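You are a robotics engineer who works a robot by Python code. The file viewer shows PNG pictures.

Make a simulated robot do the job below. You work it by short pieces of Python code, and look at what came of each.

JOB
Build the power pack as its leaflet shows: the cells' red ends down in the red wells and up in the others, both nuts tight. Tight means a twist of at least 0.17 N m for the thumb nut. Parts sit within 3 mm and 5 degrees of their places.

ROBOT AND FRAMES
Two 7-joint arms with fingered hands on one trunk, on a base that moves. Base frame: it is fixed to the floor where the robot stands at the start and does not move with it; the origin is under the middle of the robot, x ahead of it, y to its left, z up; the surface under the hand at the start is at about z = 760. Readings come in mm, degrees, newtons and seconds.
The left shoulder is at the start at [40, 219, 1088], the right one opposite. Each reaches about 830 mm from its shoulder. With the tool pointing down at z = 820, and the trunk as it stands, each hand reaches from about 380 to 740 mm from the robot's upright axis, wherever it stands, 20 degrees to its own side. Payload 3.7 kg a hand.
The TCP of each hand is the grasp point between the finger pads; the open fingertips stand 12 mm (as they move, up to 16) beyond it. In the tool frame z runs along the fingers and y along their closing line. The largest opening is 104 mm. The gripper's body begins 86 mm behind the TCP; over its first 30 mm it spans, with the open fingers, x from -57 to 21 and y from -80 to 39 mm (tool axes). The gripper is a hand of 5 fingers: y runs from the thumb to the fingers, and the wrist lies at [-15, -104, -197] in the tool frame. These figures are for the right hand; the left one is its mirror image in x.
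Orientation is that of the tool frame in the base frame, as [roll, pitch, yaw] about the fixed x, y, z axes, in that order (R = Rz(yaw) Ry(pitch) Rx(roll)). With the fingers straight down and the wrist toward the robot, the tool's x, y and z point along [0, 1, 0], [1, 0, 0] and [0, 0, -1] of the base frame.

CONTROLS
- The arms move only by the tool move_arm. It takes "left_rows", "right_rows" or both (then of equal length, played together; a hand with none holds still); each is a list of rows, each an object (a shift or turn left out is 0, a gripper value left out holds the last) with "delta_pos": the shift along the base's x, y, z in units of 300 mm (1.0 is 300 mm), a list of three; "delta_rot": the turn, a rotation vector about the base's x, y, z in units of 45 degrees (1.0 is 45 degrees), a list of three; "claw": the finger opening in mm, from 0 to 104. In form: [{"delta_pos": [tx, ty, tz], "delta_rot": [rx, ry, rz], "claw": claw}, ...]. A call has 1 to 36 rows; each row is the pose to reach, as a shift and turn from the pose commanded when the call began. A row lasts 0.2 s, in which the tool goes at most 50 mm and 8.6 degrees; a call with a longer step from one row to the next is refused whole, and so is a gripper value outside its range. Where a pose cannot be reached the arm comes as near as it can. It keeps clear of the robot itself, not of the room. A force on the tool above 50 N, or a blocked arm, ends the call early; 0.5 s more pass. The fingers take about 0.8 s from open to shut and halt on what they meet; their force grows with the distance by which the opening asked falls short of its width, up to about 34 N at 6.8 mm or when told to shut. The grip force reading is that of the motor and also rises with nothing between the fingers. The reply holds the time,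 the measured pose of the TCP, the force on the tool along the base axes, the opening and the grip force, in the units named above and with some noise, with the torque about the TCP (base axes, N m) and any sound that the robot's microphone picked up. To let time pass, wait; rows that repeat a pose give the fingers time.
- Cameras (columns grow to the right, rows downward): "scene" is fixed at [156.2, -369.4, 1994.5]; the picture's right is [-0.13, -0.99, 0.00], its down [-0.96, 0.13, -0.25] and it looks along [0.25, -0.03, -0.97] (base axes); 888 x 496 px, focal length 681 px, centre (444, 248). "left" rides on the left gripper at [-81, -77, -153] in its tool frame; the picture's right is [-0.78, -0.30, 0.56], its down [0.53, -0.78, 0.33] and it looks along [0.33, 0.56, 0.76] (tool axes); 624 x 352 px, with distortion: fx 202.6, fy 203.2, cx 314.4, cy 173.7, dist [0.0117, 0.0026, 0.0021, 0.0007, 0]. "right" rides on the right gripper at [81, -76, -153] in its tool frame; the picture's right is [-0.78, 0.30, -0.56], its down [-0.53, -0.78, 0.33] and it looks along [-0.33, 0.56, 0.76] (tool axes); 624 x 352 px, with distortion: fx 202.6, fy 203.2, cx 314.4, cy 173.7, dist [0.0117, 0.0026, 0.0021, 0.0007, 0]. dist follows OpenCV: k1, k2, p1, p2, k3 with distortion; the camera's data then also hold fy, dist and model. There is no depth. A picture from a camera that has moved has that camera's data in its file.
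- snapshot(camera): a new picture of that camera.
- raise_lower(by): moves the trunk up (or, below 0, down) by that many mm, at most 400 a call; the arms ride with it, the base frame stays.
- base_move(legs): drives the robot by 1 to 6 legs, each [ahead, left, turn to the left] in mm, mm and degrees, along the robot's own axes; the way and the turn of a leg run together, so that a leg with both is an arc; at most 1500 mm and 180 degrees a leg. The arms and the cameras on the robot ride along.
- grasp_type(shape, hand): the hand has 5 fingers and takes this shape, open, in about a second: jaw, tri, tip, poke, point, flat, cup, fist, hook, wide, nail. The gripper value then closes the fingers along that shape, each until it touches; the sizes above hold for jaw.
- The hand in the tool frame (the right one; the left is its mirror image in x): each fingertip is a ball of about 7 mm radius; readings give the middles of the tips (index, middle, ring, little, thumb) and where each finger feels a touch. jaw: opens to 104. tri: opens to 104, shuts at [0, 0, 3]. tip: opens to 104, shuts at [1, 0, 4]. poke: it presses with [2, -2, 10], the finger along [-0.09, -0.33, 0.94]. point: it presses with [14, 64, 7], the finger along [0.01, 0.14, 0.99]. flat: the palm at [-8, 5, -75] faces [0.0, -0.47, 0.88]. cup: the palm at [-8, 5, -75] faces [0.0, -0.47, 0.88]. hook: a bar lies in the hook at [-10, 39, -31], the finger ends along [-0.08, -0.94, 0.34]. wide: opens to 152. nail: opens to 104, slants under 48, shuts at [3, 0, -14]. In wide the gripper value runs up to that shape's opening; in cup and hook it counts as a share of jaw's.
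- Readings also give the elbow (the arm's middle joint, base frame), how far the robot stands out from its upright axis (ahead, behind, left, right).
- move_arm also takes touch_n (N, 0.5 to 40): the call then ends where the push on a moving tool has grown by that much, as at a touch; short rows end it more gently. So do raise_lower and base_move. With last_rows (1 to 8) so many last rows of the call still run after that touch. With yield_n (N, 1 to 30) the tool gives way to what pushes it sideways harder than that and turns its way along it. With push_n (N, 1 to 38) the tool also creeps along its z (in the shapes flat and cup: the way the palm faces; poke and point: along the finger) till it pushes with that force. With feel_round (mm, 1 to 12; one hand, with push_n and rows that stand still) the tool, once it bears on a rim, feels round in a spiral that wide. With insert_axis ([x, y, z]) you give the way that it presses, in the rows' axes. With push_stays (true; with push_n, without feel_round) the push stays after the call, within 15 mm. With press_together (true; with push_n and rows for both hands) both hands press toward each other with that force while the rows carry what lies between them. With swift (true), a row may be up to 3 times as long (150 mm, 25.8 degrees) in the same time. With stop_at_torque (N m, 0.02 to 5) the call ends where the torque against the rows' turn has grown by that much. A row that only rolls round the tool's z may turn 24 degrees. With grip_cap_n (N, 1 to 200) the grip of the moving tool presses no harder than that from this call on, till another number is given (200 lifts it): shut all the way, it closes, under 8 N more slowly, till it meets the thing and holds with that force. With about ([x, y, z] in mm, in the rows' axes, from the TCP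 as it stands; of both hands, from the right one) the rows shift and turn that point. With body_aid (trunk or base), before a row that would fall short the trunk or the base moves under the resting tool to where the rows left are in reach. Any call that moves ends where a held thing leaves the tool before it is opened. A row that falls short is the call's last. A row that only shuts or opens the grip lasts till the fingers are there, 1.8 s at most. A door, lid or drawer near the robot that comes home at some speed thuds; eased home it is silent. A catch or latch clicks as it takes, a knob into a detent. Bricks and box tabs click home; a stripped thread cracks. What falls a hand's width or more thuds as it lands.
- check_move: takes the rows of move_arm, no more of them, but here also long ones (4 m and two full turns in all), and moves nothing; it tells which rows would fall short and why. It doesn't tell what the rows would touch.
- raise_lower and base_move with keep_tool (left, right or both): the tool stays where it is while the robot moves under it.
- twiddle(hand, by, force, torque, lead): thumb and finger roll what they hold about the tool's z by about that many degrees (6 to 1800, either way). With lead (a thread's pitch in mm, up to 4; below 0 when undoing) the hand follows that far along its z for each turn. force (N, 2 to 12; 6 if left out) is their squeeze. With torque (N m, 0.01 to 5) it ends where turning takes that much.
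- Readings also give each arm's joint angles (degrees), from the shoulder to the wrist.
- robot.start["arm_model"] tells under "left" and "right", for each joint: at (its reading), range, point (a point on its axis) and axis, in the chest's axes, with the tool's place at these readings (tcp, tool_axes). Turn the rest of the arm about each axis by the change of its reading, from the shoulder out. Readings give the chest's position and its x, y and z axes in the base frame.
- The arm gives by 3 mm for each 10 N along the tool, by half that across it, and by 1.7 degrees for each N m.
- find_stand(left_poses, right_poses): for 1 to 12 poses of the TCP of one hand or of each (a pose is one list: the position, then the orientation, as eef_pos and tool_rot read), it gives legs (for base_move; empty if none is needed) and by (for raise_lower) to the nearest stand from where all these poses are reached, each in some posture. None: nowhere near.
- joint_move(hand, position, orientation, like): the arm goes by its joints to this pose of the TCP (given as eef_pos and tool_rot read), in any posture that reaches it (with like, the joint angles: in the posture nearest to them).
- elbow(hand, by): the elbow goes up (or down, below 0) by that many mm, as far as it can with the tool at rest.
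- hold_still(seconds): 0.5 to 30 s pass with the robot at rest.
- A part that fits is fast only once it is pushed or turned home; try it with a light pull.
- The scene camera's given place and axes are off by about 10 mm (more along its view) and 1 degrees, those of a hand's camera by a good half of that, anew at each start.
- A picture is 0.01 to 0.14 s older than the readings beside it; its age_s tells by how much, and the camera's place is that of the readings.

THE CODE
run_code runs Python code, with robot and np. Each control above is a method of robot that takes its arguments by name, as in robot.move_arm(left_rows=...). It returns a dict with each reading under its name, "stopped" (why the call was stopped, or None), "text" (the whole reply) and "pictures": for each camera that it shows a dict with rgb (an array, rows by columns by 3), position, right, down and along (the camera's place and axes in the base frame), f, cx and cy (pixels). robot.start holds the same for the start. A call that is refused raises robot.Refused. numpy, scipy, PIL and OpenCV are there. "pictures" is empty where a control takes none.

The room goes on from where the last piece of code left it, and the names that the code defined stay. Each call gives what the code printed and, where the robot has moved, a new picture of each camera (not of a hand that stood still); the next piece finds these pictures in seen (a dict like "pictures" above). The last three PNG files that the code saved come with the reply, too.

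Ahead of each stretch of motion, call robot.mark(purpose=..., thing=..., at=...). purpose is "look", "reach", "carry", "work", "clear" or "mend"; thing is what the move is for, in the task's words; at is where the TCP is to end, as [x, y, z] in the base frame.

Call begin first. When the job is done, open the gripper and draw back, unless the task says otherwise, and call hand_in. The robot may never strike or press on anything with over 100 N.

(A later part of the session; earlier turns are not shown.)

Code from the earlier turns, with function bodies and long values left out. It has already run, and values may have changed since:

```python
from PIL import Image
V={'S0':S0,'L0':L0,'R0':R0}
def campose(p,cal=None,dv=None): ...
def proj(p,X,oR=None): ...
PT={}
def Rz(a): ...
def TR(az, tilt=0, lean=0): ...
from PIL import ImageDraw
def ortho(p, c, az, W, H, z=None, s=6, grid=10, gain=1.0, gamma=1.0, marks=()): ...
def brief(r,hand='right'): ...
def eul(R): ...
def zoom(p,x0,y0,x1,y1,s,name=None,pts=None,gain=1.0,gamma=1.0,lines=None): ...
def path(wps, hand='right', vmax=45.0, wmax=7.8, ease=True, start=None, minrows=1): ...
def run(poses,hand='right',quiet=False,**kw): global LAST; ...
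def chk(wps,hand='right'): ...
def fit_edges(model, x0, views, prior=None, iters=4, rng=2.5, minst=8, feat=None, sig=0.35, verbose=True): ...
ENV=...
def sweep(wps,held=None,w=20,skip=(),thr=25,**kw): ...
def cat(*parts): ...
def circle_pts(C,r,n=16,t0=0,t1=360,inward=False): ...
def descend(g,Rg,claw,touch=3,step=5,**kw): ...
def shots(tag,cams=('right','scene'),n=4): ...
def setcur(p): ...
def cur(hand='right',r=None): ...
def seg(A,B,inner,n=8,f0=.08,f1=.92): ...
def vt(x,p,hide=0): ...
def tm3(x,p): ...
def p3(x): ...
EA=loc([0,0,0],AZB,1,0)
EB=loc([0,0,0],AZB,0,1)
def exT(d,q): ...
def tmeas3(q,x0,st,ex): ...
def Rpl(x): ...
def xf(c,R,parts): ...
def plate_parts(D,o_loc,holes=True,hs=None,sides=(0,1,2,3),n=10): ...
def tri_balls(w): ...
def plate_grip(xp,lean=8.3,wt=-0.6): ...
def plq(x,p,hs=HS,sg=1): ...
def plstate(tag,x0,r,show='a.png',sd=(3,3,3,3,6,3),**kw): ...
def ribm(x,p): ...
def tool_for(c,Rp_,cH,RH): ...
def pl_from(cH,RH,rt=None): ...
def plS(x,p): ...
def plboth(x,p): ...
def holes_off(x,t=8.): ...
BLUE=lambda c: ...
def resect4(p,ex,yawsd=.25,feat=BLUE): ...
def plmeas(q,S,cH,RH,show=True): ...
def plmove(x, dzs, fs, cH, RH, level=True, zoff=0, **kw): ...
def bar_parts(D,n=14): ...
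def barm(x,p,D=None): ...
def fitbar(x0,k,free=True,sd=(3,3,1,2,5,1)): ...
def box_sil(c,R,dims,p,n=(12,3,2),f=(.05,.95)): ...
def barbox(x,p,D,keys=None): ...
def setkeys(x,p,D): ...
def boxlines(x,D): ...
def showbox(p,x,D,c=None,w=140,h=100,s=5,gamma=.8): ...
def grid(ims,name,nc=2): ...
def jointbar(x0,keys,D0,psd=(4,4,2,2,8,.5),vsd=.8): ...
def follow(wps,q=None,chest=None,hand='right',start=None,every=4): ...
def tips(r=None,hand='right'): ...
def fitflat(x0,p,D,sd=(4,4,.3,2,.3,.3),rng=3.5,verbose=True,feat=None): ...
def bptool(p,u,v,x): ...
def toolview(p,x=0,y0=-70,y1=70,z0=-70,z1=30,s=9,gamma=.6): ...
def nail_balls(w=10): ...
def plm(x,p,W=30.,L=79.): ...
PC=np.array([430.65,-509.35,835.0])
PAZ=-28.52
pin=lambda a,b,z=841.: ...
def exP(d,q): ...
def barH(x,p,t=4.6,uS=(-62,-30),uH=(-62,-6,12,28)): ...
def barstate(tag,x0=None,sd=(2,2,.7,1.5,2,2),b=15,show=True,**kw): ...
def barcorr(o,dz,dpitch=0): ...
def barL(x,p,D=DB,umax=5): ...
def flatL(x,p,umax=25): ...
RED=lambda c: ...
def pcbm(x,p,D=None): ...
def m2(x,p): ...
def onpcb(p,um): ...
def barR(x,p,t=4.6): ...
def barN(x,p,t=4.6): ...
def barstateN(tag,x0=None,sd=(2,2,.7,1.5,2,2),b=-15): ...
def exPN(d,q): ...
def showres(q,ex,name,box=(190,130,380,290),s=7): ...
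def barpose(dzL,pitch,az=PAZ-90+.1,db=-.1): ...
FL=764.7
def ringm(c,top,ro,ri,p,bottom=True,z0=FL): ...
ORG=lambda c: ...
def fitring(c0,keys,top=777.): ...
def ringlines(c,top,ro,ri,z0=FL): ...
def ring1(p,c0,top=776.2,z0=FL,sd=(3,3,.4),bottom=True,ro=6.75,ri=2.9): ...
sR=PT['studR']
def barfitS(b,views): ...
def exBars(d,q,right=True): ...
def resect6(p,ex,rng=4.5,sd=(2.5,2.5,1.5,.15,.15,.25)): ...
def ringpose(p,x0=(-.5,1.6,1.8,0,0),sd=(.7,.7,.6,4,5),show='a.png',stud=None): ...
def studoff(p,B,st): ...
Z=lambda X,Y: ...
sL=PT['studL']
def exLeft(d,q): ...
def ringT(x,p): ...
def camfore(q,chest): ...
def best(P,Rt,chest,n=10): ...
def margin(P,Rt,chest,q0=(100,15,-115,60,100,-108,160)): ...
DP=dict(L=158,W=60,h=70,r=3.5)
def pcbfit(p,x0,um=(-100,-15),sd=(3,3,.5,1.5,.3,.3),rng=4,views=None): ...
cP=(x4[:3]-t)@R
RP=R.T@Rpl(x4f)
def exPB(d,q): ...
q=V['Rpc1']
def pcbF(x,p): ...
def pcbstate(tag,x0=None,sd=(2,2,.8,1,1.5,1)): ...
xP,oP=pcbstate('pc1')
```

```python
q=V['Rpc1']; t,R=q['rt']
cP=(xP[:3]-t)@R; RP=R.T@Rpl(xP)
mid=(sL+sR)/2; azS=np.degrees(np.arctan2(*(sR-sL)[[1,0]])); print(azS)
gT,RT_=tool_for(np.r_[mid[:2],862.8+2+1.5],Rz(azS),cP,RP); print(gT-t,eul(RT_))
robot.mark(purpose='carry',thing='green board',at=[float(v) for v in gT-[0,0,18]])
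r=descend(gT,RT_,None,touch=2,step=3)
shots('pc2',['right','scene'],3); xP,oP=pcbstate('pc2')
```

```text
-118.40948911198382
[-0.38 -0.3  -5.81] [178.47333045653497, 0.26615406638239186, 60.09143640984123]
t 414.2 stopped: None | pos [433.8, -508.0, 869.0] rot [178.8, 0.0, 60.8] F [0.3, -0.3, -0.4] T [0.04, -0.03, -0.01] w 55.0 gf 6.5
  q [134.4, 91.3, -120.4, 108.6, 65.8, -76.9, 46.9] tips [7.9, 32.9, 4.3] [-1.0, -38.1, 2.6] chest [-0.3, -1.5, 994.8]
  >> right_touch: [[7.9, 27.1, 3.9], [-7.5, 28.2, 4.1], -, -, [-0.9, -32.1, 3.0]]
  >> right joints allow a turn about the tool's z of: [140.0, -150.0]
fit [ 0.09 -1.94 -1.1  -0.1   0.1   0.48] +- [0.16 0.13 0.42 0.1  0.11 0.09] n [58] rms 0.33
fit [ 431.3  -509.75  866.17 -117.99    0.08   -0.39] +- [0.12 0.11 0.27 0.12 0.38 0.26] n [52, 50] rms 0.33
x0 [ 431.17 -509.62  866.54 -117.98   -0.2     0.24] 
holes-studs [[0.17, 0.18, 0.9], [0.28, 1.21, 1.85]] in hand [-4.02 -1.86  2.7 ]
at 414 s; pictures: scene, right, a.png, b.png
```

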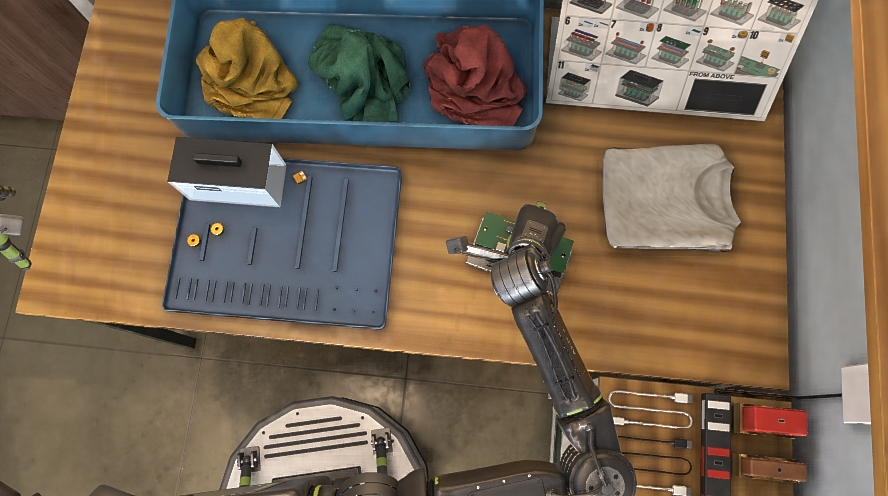

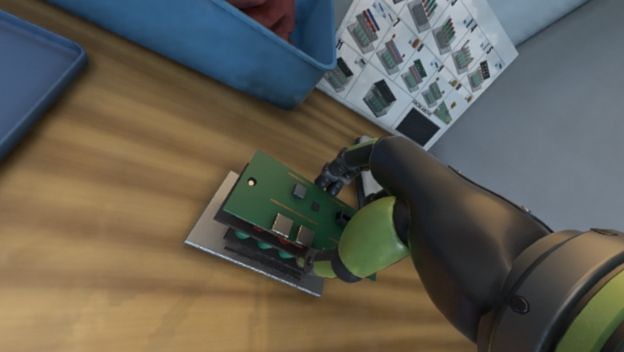

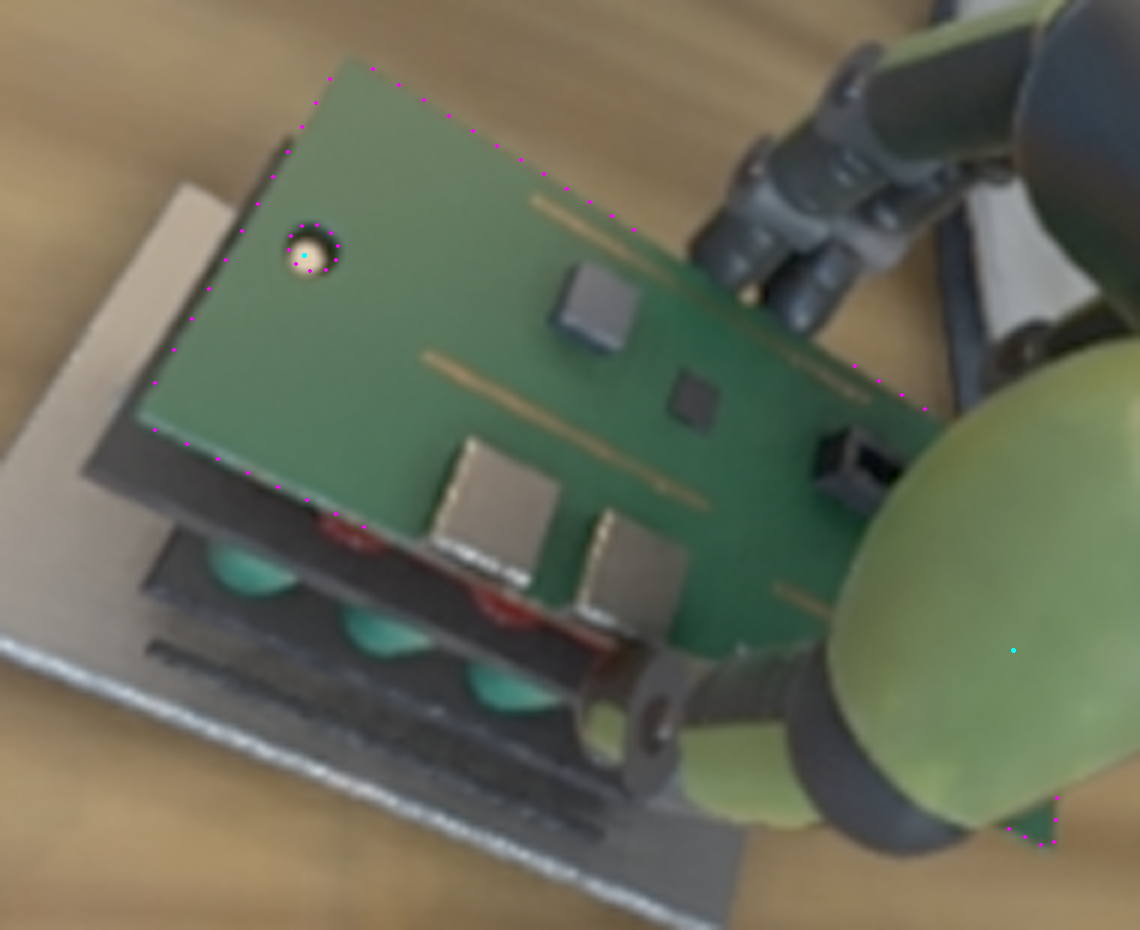

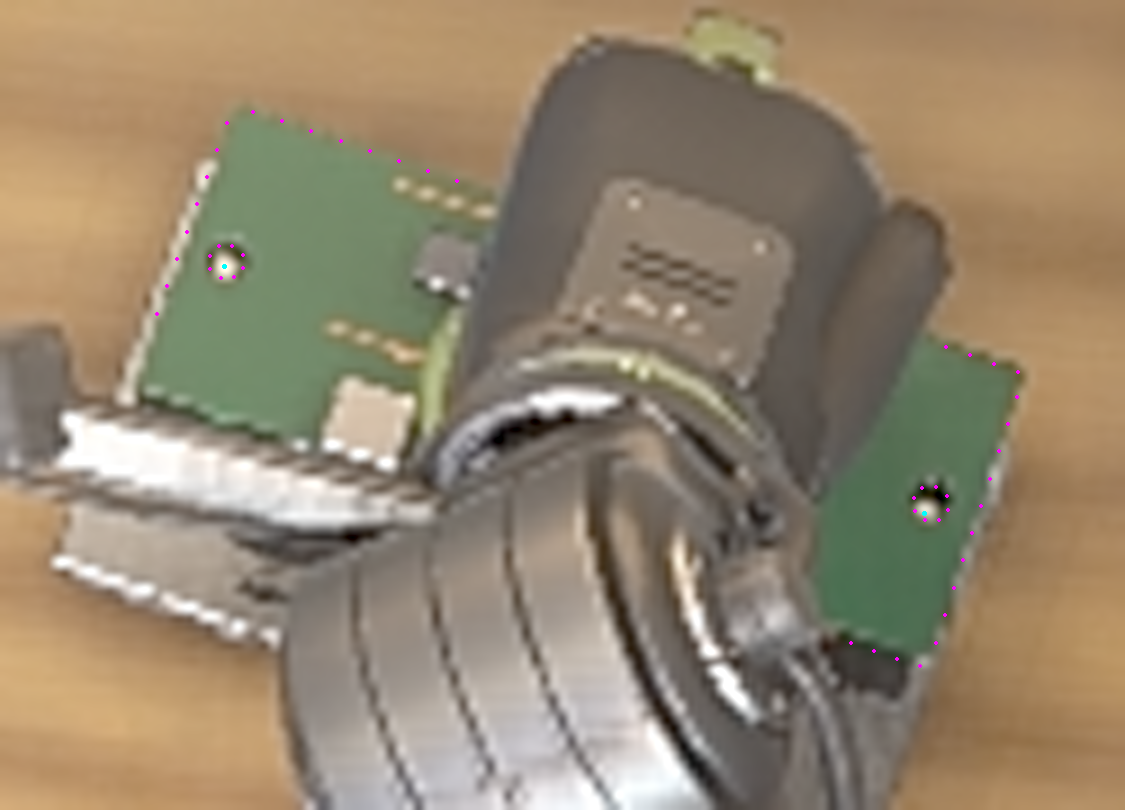

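```python
t,R=cur(); R2=Rz(-0.45)@R; c=t+R@cP; t2=c-0.2*EA-0.7*EB-R2@cP
ps=[(t2-[0,0,d],R2,None) for d in (0.3,2,4,7,10,13,16,18,19.5)]
r=run(ps,touch_n=2.0)
shots('pc3',['right','scene'],3); xP,oP=pcbstate('pc3')
```

```text
t 416.3 stopped: stopped in row 8 (right hand): the force on the tool changed by as much as was asked; the commanded pose now lies on the row's line, as far along as the tool got | pos [433.5, -507.4, 855.4] rot [178.7, 0.1, 60.6] F [-0.9, -0.3, 0.5] T [0.01, -0.01, 0.04] w 54.3 gf 6.0
  q [132.5, 91.7, -120.9, 109.3, 64.5, -75.4, 48.6] tips [7.9, 32.9, 4.3] [-0.1, -38.1, 3.2] chest [-0.7, -1.5, 994.8]
  >> right_touch: [[8.4, 26.9, 3.9], [-8.7, 28.0, 3.8], -, -, [0.7, -33.0, 2.9]]
  >> right joints allow a turn about the tool's z of: [150.0, -160.0]
  >> stopped in row 8 (right hand): the force on the tool changed by as much as was asked; the commanded pose now lies on the row's line, as far along as the tool got
fit [-0.03 -1.06 -1.1  -0.04  0.28  0.3 ] +- [0.15 0.12 0.39 0.09 0.1  0.1 ] n [58] rms 0.33
fit [ 431.11 -508.42  852.88 -118.8     0.51    0.1 ] +- [0.13 0.12 0.3  0.12 0.4  0.28] n [52, 50] rms 0.33
x0 [ 430.87 -508.42  852.99 -118.26   -0.01    0.38] 
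holes-studs [[-0.94, 0.39, -11.78], [-0.82, -0.57, -12.04]] in hand [-3.84 -1.82  2.43]
at 416 s; pictures: scene, right, a.png, b.png
```

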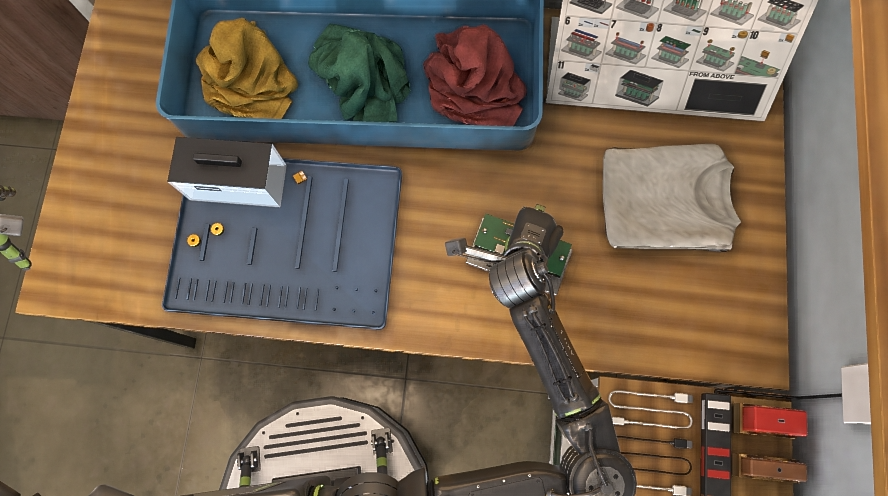

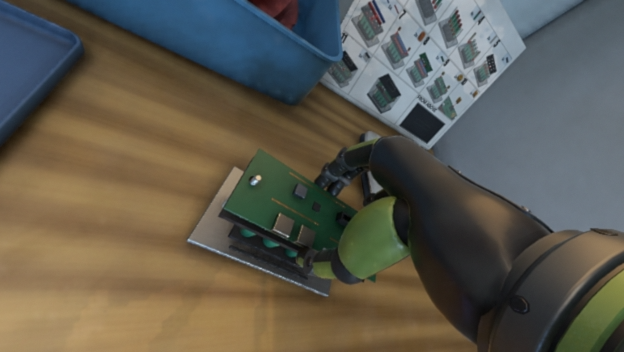

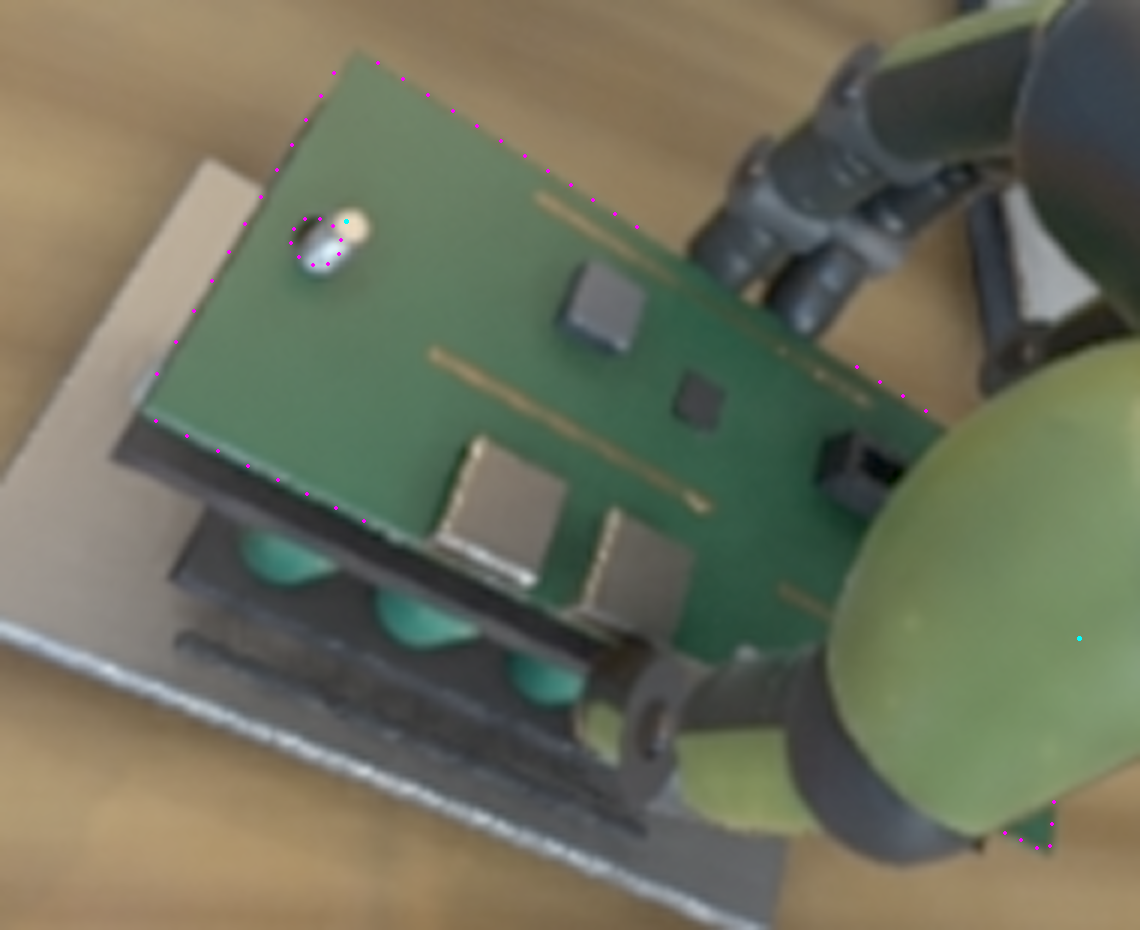

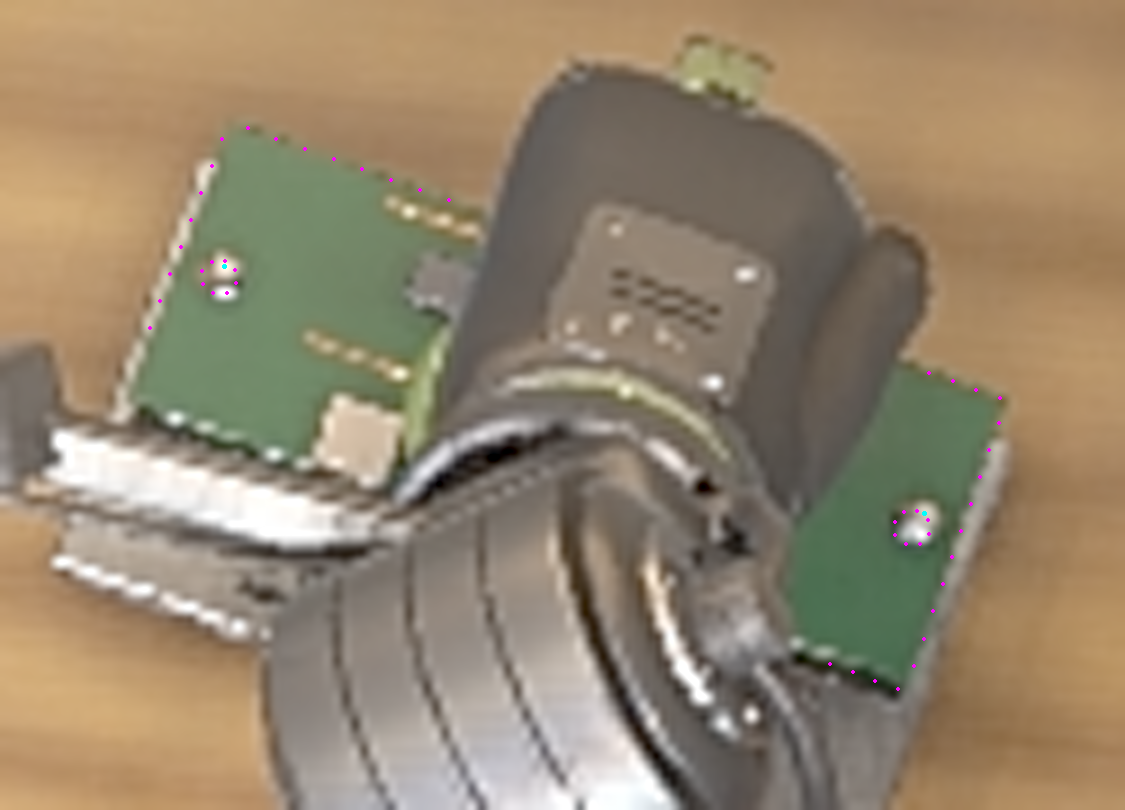

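```python
t,R=cur(); R2=Rz(0.2)@R; t2=t+0.6*EA
ps=[(t2-[0,0,d],R2,None) for d in (0.5,2,3.5,5,6.5)]
r=run(ps,touch_n=2.5)
shots('pc4',['right','scene'],3); xP,oP=pcbstate('pc4')
```

```text
t 417.6 stopped: stopped in row 4 (right hand): the force on the tool changed by as much as was asked; the commanded pose now lies on the row's line, as far along as the tool got | pos [432.0, -508.3, 853.5] rot [178.7, 0.1, 60.6] F [0.3, 0.0, -0.3] T [0.0, 0.03, 0.02] w 55.0 gf 6.5
  q [132.4, 92.0, -120.8, 109.5, 64.3, -75.3, 48.5] tips [7.9, 32.9, 4.3] [-0.1, -38.1, 3.2] chest [-0.4, -1.5, 994.8]
  >> right_touch: [[9.0, 27.2, 4.5], [-9.6, 27.7, 4.3], -, -, [0.6, -33.4, 2.5]]
  >> right joints allow a turn about the tool's z of: [150.0, -160.0]
  >> stopped in row 4 (right hand): the force on the tool changed by as much as was asked; the commanded pose now lies on the row's line, as far along as the tool got
fit [ 0.48 -1.2  -1.   -0.19 -0.03  0.41] +- [0.16 0.13 0.45 0.09 0.11 0.09] n [58] rms 0.34
fit [ 429.98 -508.26  851.97 -119.45    0.99   -0.2 ] +- [0.12 0.12 0.29 0.13 0.46 0.31] n [52, 50] rms 0.36
x0 [ 429.61 -509.14  852.03 -118.36   -0.47    0.37] 
holes-studs [[-0.52, 0.13, -13.06], [-0.43, -2.41, -12.57]] in hand [-3.02 -2.14  2.38]
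at 418 s; pictures: scene, a.png, b.png
```

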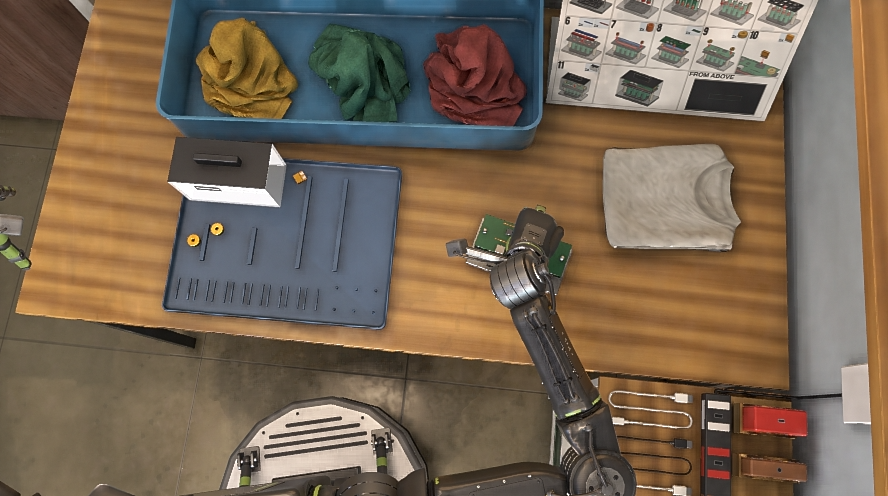

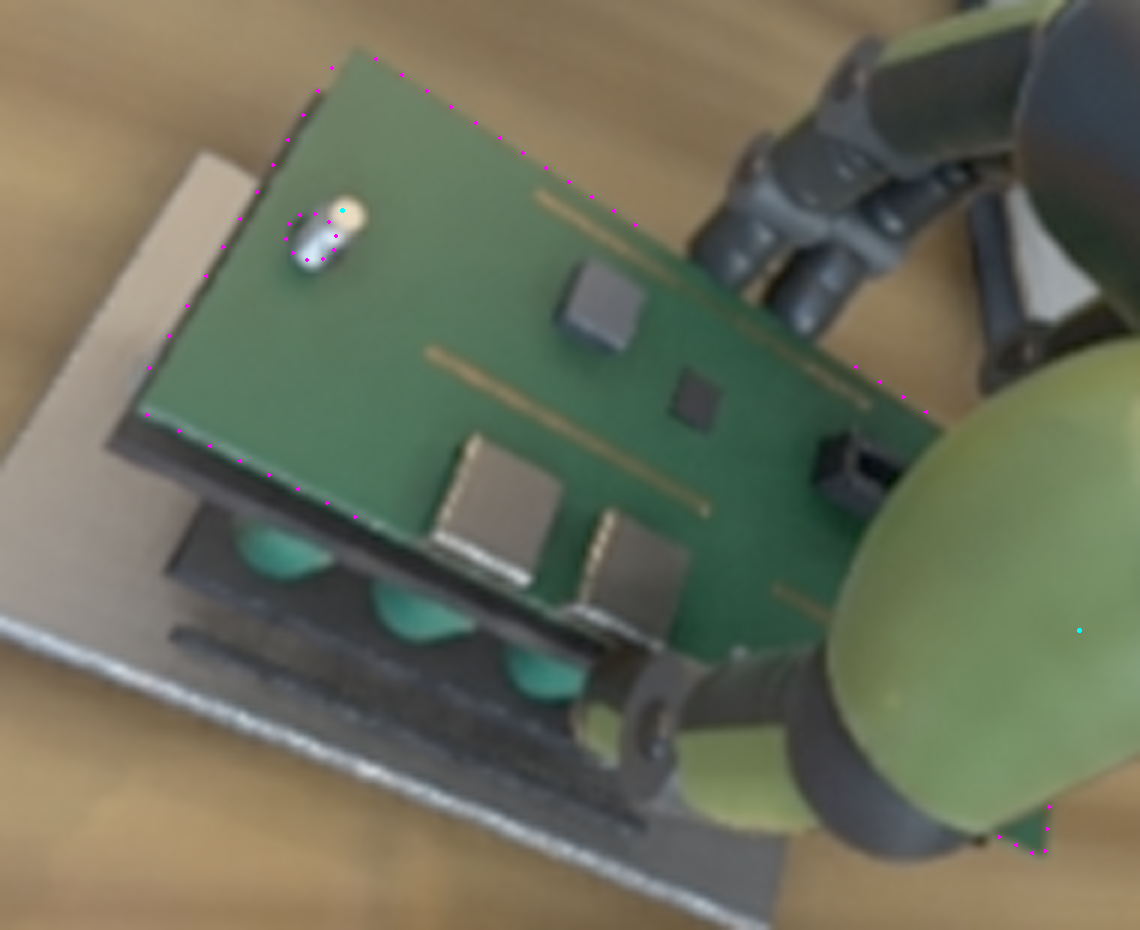

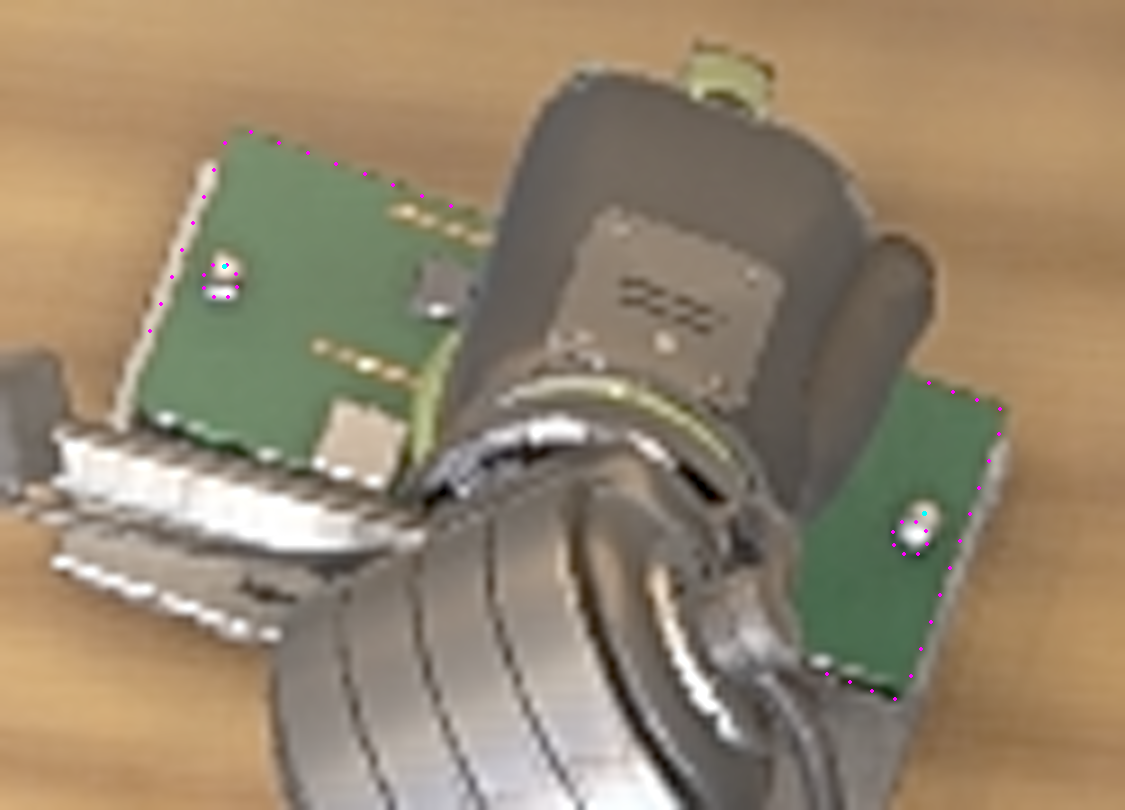

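```python
cN=(PT['nutA']+PT['nutB'])/2
res=[]
for k,p in V.items():
    try:
        uv=proj(p,np.array([PT['nutA'],PT['nutB']])); o=campose(p)[0]; H,W=p['rgb'].shape[:2]
        al=campose(p)
        if p['cam']!='scene' and (uv[:,0]>10).all() and (uv[:,0]<W-10).all() and (uv[:,1]>10).all() and (uv[:,1]<H-10).all(): res.append((round(np.linalg.norm(o-cN)),k,uv.round().tolist()))
    except Exception as e: pass
res.sort(); print(res[:14])
ims=[]
for d,k,uv in res[:6]:
    c=np.mean(uv,0).astype(int); x0=int(np.clip(c[0]-50,0,524)); y0=int(np.clip(c[1]-40,0,272))
    ims.append(zoom(V[k],x0,y0,x0+100,y0+80,6,gamma=.7))
W=Image.new('RGB',(1800,960))
for i,im in enumerate(ims): W.paste(im,((i%3)*600,(i//3)*480))
W.save('a.png')
```

```text
[(194, 'Rc2', [[125.0, 125.0], [204.0, 136.0]]), (195, 'Rc1', [[128.0, 128.0], [206.0, 138.0]]), (196, 'R31', [[385.0, 244.0], [417.0, 307.0]]), (202, 'R12', [[390.0, 208.0], [418.0, 261.0]]), (204, 'Rr6', [[217.0, 71.0], [273.0, 88.0]]), (204, 'Rr7', [[222.0, 64.0], [277.0, 82.0]]), (205, 'Rr5', [[210.0, 78.0], [266.0, 93.0]]), (210, 'R30', [[379.0, 252.0], [408.0, 312.0]]), (215, 'Rr8', [[215.0, 81.0], [268.0, 96.0]]), (231, 'Rr3', [[223.0, 55.0], [274.0, 68.0]]), (234, 'R26', [[387.0, 188.0], [411.0, 228.0]]), (236, 'Rr2', [[217.0, 57.0], [268.0, 70.0]]), (236, 'Rr4', [[237.0, 55.0], [285.0, 68.0]]), (240, 'R39', [[391.0, 153.0], [414.0, 187.0]])]
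at 418 s; pictures: a.png
```

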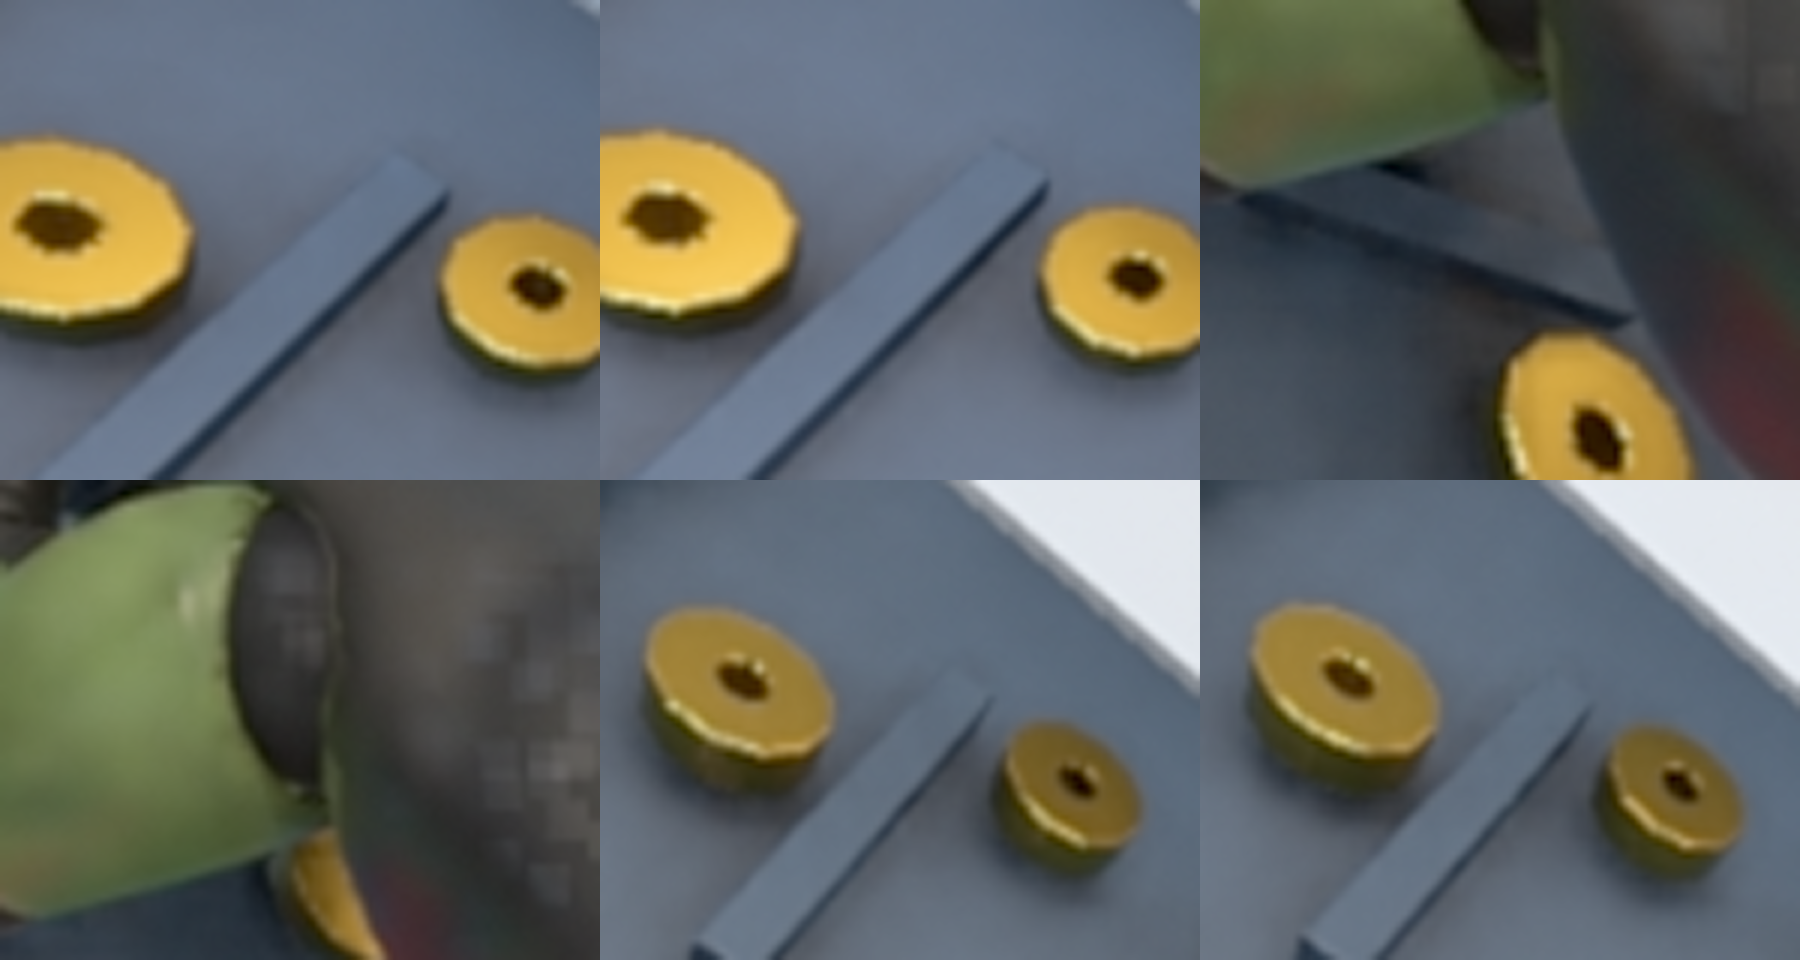

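```python
def nut_parts(p,c,top,ph,rf,h,rh,R=np.eye(3),bottom=True,keep=None):
    # c: centre of top face (3), ph: azimuth of a flat's normal, rf: radius to flats
    o=campose(p)[0]; parts=[]; e=np.tan(np.radians(15))*rf
    for k in range(12):
        t=np.radians(ph+30*k); n=R@np.array([np.cos(t),np.sin(t),0]); g=R@np.array([-np.sin(t),np.cos(t),0]); m=c+rf*n
        facing=(o-m)@n>0
        if facing and bottom: m=m-h*R[:,2]
        parts.append(seg(m-e*g,m+e*g,-3*n,3,.2,.8))
    return parts
def nutm(x,p):
    c=np.r_[x[:2],FL+x[4]]+p.get('off',0); parts=nut_parts(p,c,None,x[2],x[3],x[4],x[5],bottom=False)
    return cat(*parts,circle_pts(c,x[5],8,inward=True))
ims=[]
for nm in ('nutA','nutB'):
  for k in ('Rc1','Rr6','Rr8'):
    ims.append(ortho(V[k],PT[nm],-12.7,40,40,z=775.5,s=13,grid=5,gamma=.7))
W=Image.new('RGB',(520*3,1040))
for i,im in enumerate(ims): W.paste(im,((i%3)*520,(i//3)*520))
W.save('a.png')
print({k:V[k].get('dv') for k in ('Rc1','Rr6','Rr8')}); print(ENV)
```

```text
{'Rc1': None, 'Rr6': None, 'Rr8': array([ 0.52,  0.46, -0.32,  0.  ,  0.  ,  0.  ])}
{'studL': ('c', array([ 464.06, -447.72,  862.79]), 3, 863.5), 'studR': ('c', array([ 397.51, -570.76,  862.79]), 3, 863.5), 'cover': ('b', array([650.2,  -3. , 871.7]), -12.7, 87.5, 43, 872), 'handle': ('b', array([650.18,  -2.97, 871.72]), -12.7, 42, 8, 897), 'holder': ('b', array([ 430.79, -509.24,    0.  ]), np.float64(-28.40948911198384), 56, 30, 782.5), 'tray': ('b', array([530., -70.,   0.]), -12.5, 215, 150, 784), 'bin': ('b', array([ 830., -250.,    0.]), -12.5, 350, 140, 880), 'table': ('b', array([ 600., -450.,    0.]), -12.5, 650, 310, 763.2), 'F4': ('c', array([ 424.13, -553.3 ,  782.3 ]), 9, 837.5), 'F3': ('c', array([ 437.43, -528.72,  782.3 ]), 9, 837.5), 'F1': ('c', array([ 464.02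, -479.56,  782.3 ]), 9, 837.5), 'F2': ('c', array([ 450.72, -504.14,  782.3 ]), 9, 837.5), 'N1': ('c', array([ 437.44, -465.18,  782.3 ]), 9, 838), 'N2': ('c', array([ 424.14, -489.76,  782.3 ]), 9, 838), 'N3': ('c', array([ 410.85, -514.34,  782.3 ]), 9, 838), 'N4': ('c', array([ 397.55, -538.92,  782.3 ]), 9, 838), 'base': ('b', array([ 430.79, -509.24,    0.  ]), np.float64(-28.40948911198384), 87, 45.5, 772.75), 'tubeL': ('c', array([ 464.06, -447.72,  862.79]), 7.5, 829), 'tubeR': ('c', array([ 397.51, -570.76,  862.79]), 7.5, 829), 'plate': ('b', array([ 430.79, -509.24,    0.  ]), np.float64(-28.40948911198384), 79, 30, 843), 'ribR': ('b', array([ 552.42, -121.66,  774.05]), -12.7, 4, 90, 772), 'rib3': ('b', array([ 537.47, -187.99,  774.05]), -12.7, 4, 90, 772)}
at 418 s; pictures: a.png
```

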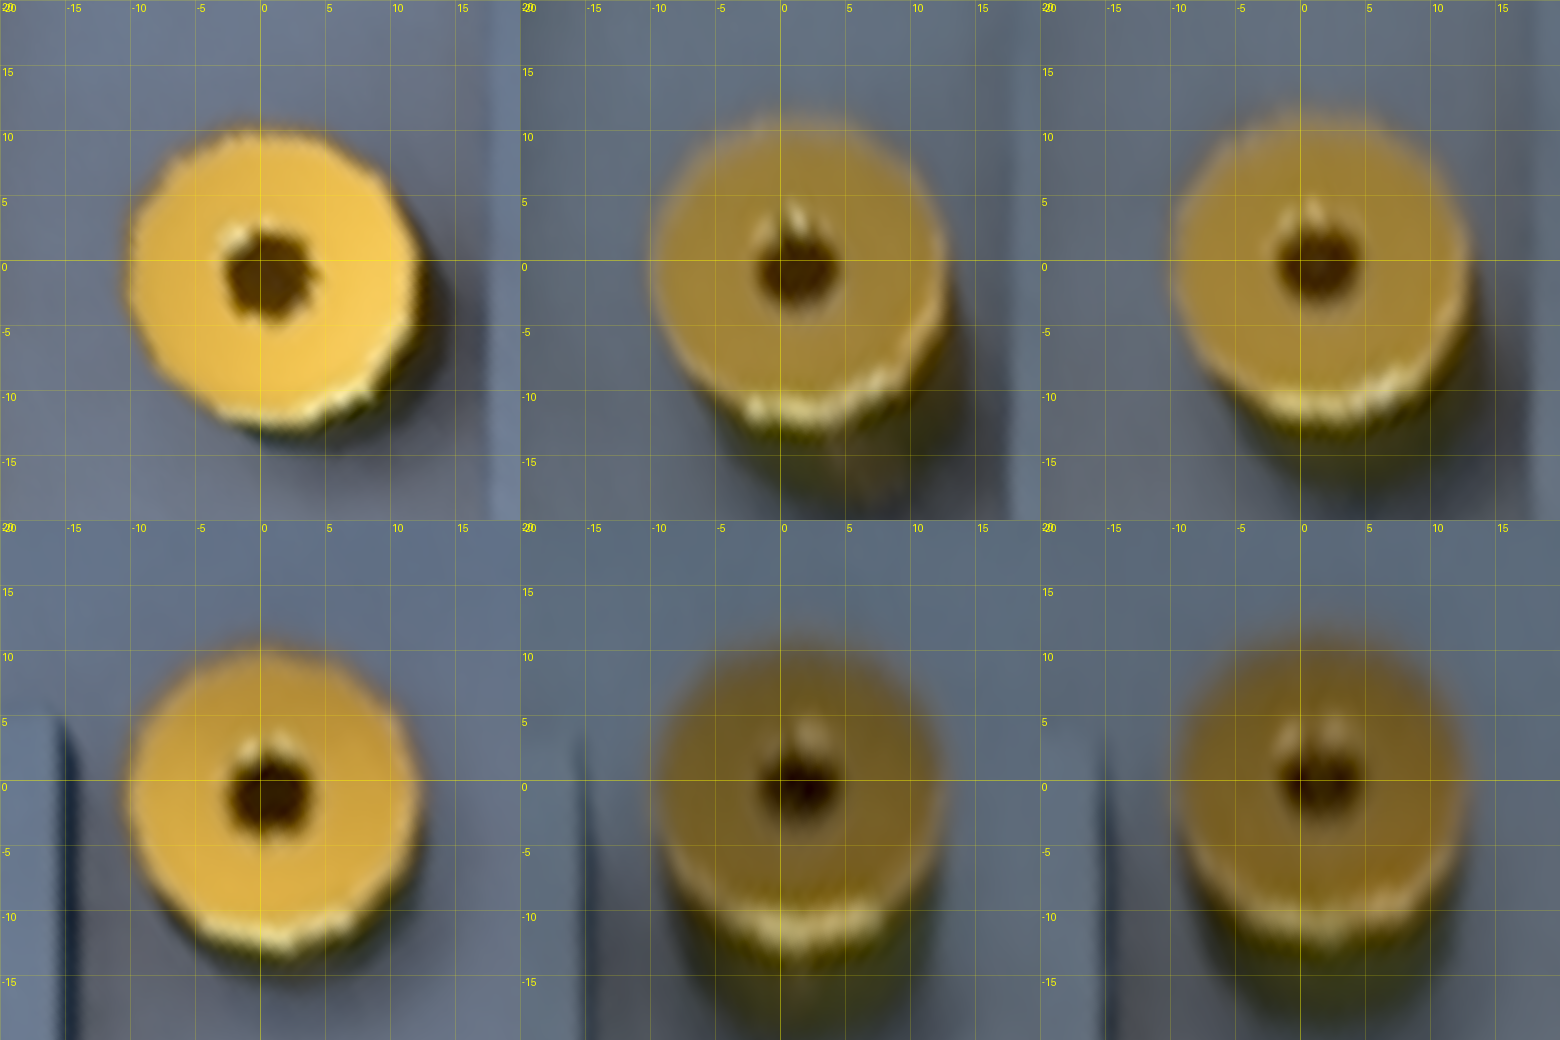

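```python
t,R=cur(); g=t+[-8,25,55]
robot.mark(purpose='clear',thing='green board',at=[float(v) for v in g])
r=run([(t,R,74)]+path([(t+[0,0,22],R,78),(g,TR(-26),78)],vmax=25))
r=robot.grasp_type(shape='nail',hand='right'); LAST=r; brief(r)
shots('pc5',['right','scene'],4)
zoom(V['Rpc5'],200,140,420,330,5,'a.png',gamma=.6)
```

```text
t 419.8 stopped: None | pos [424.7, -483.5, 909.7] rot [179.6, 0.2, 64.0] F [0.5, 0.3, 0.1] T [0.0, -0.01, -0.04] w 77.9 gf 0.3
  q [135.4, 89.4, -114.0, 110.7, 70.8, -83.8, 45.2] tips [7.3, 46.4, 3.6] [0.1, -46.9, 3.0] chest [-0.3, -1.4, 994.8]
  >> right joints allow a turn about the tool's z of: [120.0, -140.0]
t 420.7 stopped: None | pos [424.7, -483.2, 909.9] rot [179.6, 0.1, 63.8] F [-0.5, 0.6, -0.2] T [-0.01, 0.03, 0.0] w 97.2 gf 0.0
  q [135.4, 89.3, -114.0, 110.7, 70.9, -83.9, 45.3] tips [0.0, 57.9, 2.4] [-0.2, -59.7, 0.6] chest [-0.4, -1.4, 994.8]
at 425 s; pictures: scene, right, a.png
```

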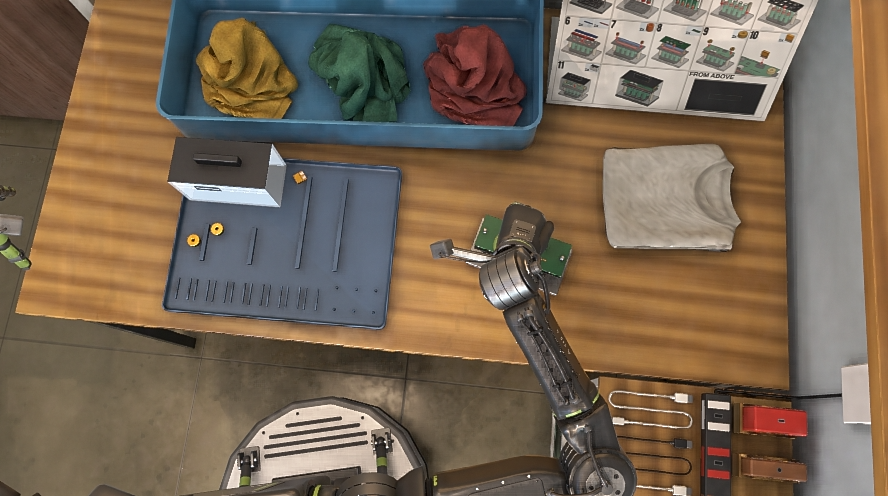

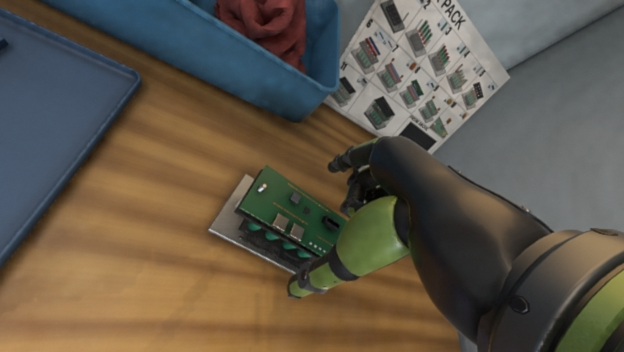

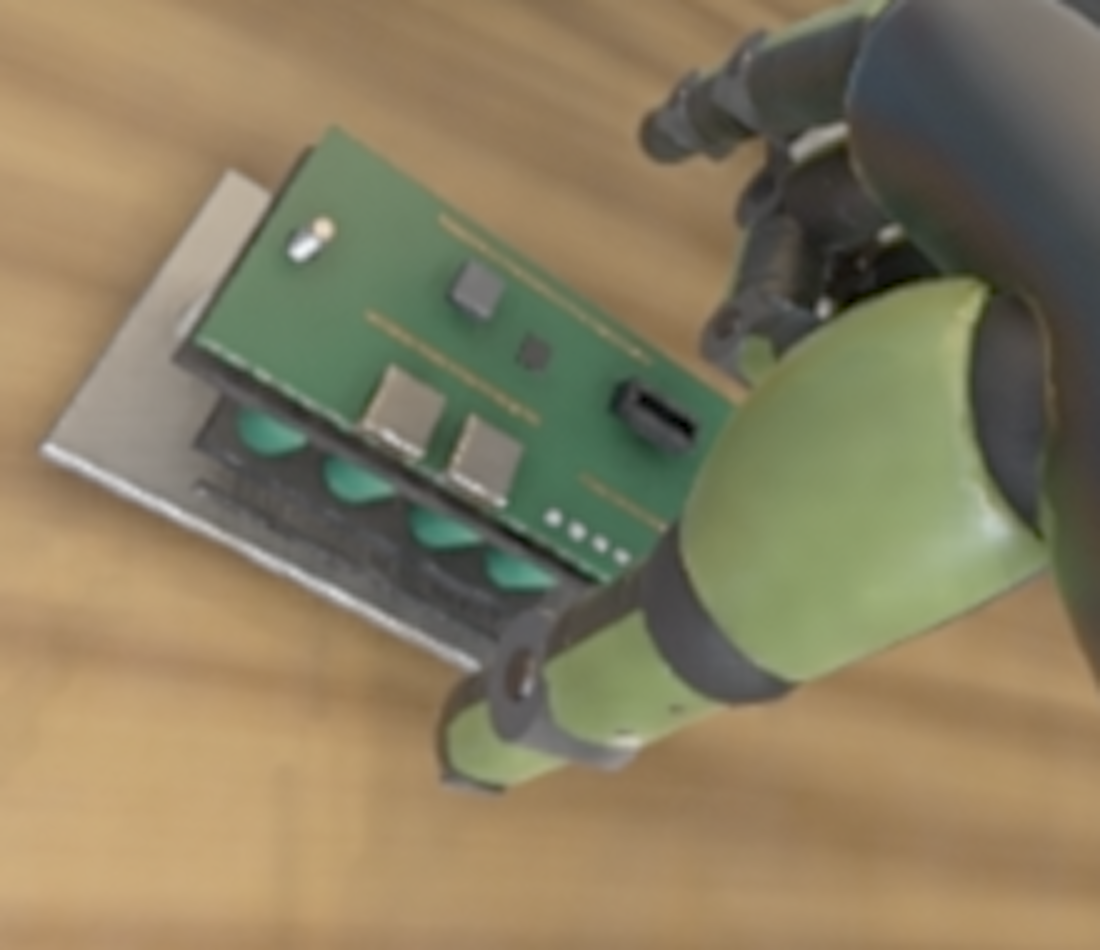

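```python
def pcbS(x,p):
    c=np.array(x[:3]);R=Rpl(x);L,W=79,30;A=lambda u,v,w=0:np.array([u,v,w],float)
    if p['cam']=='scene':
        parts=[seg(A(-L,W),A(-45,W),A(0,-4),8),seg(A(45,W),A(L,W),A(0,-4),6),seg(A(-L,-18),A(-L,W),A(4,0),8),seg(A(L,-W),A(L,W),A(-4,0),10),seg(A(50,-W,-2),A(L,-W,-2),A(0,4),4)]
    else:
        parts=[seg(A(-L,W),A(40,W),A(0,-4),18),seg(A(-L,-W,-2),A(-45,-W,-2),A(0,4),8),seg(A(5,-W,-2),A(25,-W,-2),A(0,4),4),seg(A(-L,-W,-1),A(-L,W,-1),A(4,0),12)]
    return xf(c,R,parts)
def exPB2(d,q):
    A=lambda a,b,z=835.:pin(a,b,z)+d
    return [seg(A(-79,-30),A(-79,30),5*EA,12,.03,.95),seg(A(-79,-30,827),A(-68,-30,827),5*EB,3),seg(A(-62,-30,827),A(15,-30,827),5*EB,10),
            seg(PT['bsNL']+d,PT['bsFL']+d,5*EA,14,.05,.95),seg(PT['bsNLb']+d,PT['bsNRb']+d,5*EB,16,.03,.7),seg(PT['bsFL']+d,PT['bsFR']+d,-5*EB,3,.01,.06),circle_pts(PT['studL']+d,2.3,6,-90,90)]
q=V['Rpc5']; resect6(q,exPB2); print(q['rt'][0]-cur()[0])
x0=np.r_[mid[:2],850,azS,0,0]
xPCB=fit_edges(pcbS,x0,[q,V['Spc5']],lambda x:(x-x0)/np.array([.5,.5,3,.3,2,2]),iters=7,rng=2.5,minst=5)
ls=boxlines(np.r_[xPCB[:3]-[0,0,1],xPCB[3:]],dict(L=158,W=60,t=2,h=70,r=3.4))
zoom(q,200,140,380,290,7,'a.png',gamma=.6,lines=ls)
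ENV['pcb']=('b',np.r_[mid[:2],0],PAZ,79,30,851); ENV['socket']=('b',pin(30,10,0),PAZ,12,5,861)
handballs=nail_balls
gN=np.r_[PT['nutA'][:2],790]; RN=TR(-16.7)
wps=[(np.array([440,-330,900.]),TR(-22),36),(np.array([490,-20,850.]),RN,36),(gN+[-10,-6,12],RN,36),(gN,RN,36)]
sweep(wps,w=36,skip=('tray',),thr=40); follow(wps); chk(path(wps))
```

```text
fit [-0.23 -0.22 -1.43  0.05  0.18  0.02] +- [0.2  0.21 0.78 0.11 0.11 0.12] n [64] rms 0.23
[0.21 0.86 0.87]
fit [ 431.56 -509.12  848.54 -119.06    2.65   -0.52] +- [0.23 0.2  0.75 0.17 0.62 0.5 ] n [42, 36] rms 0.28
clear {'cover': (20.1, 1.0), 'table': (33.8, 1.0)} rows 15
[ 135.   88. -115.  112.   71.  -83.   48.] err 0.0 elbow [  65. -535. 1011.] cam-forearm 109
[ 130.   70. -115.  123.   73.  -83.   74.] err 0.0 elbow [ 140. -510. 1072.] cam-forearm 109
[ 123.   43. -112.  121.   74.  -82.   97.] err 0.0 elbow [ 247. -421. 1123.] cam-forearm 109
[ 115.   17. -109.  105.   75.  -82.  106.] err 0.0 elbow [ 320. -291. 1123.] cam-forearm 109
[ 104.   -6. -111.   73.   72.  -77.  100.] err 0.0 elbow [ 344. -165. 1064.] cam-forearm 109
every row is in reach
at 428 s; pictures: scene, a.png
```

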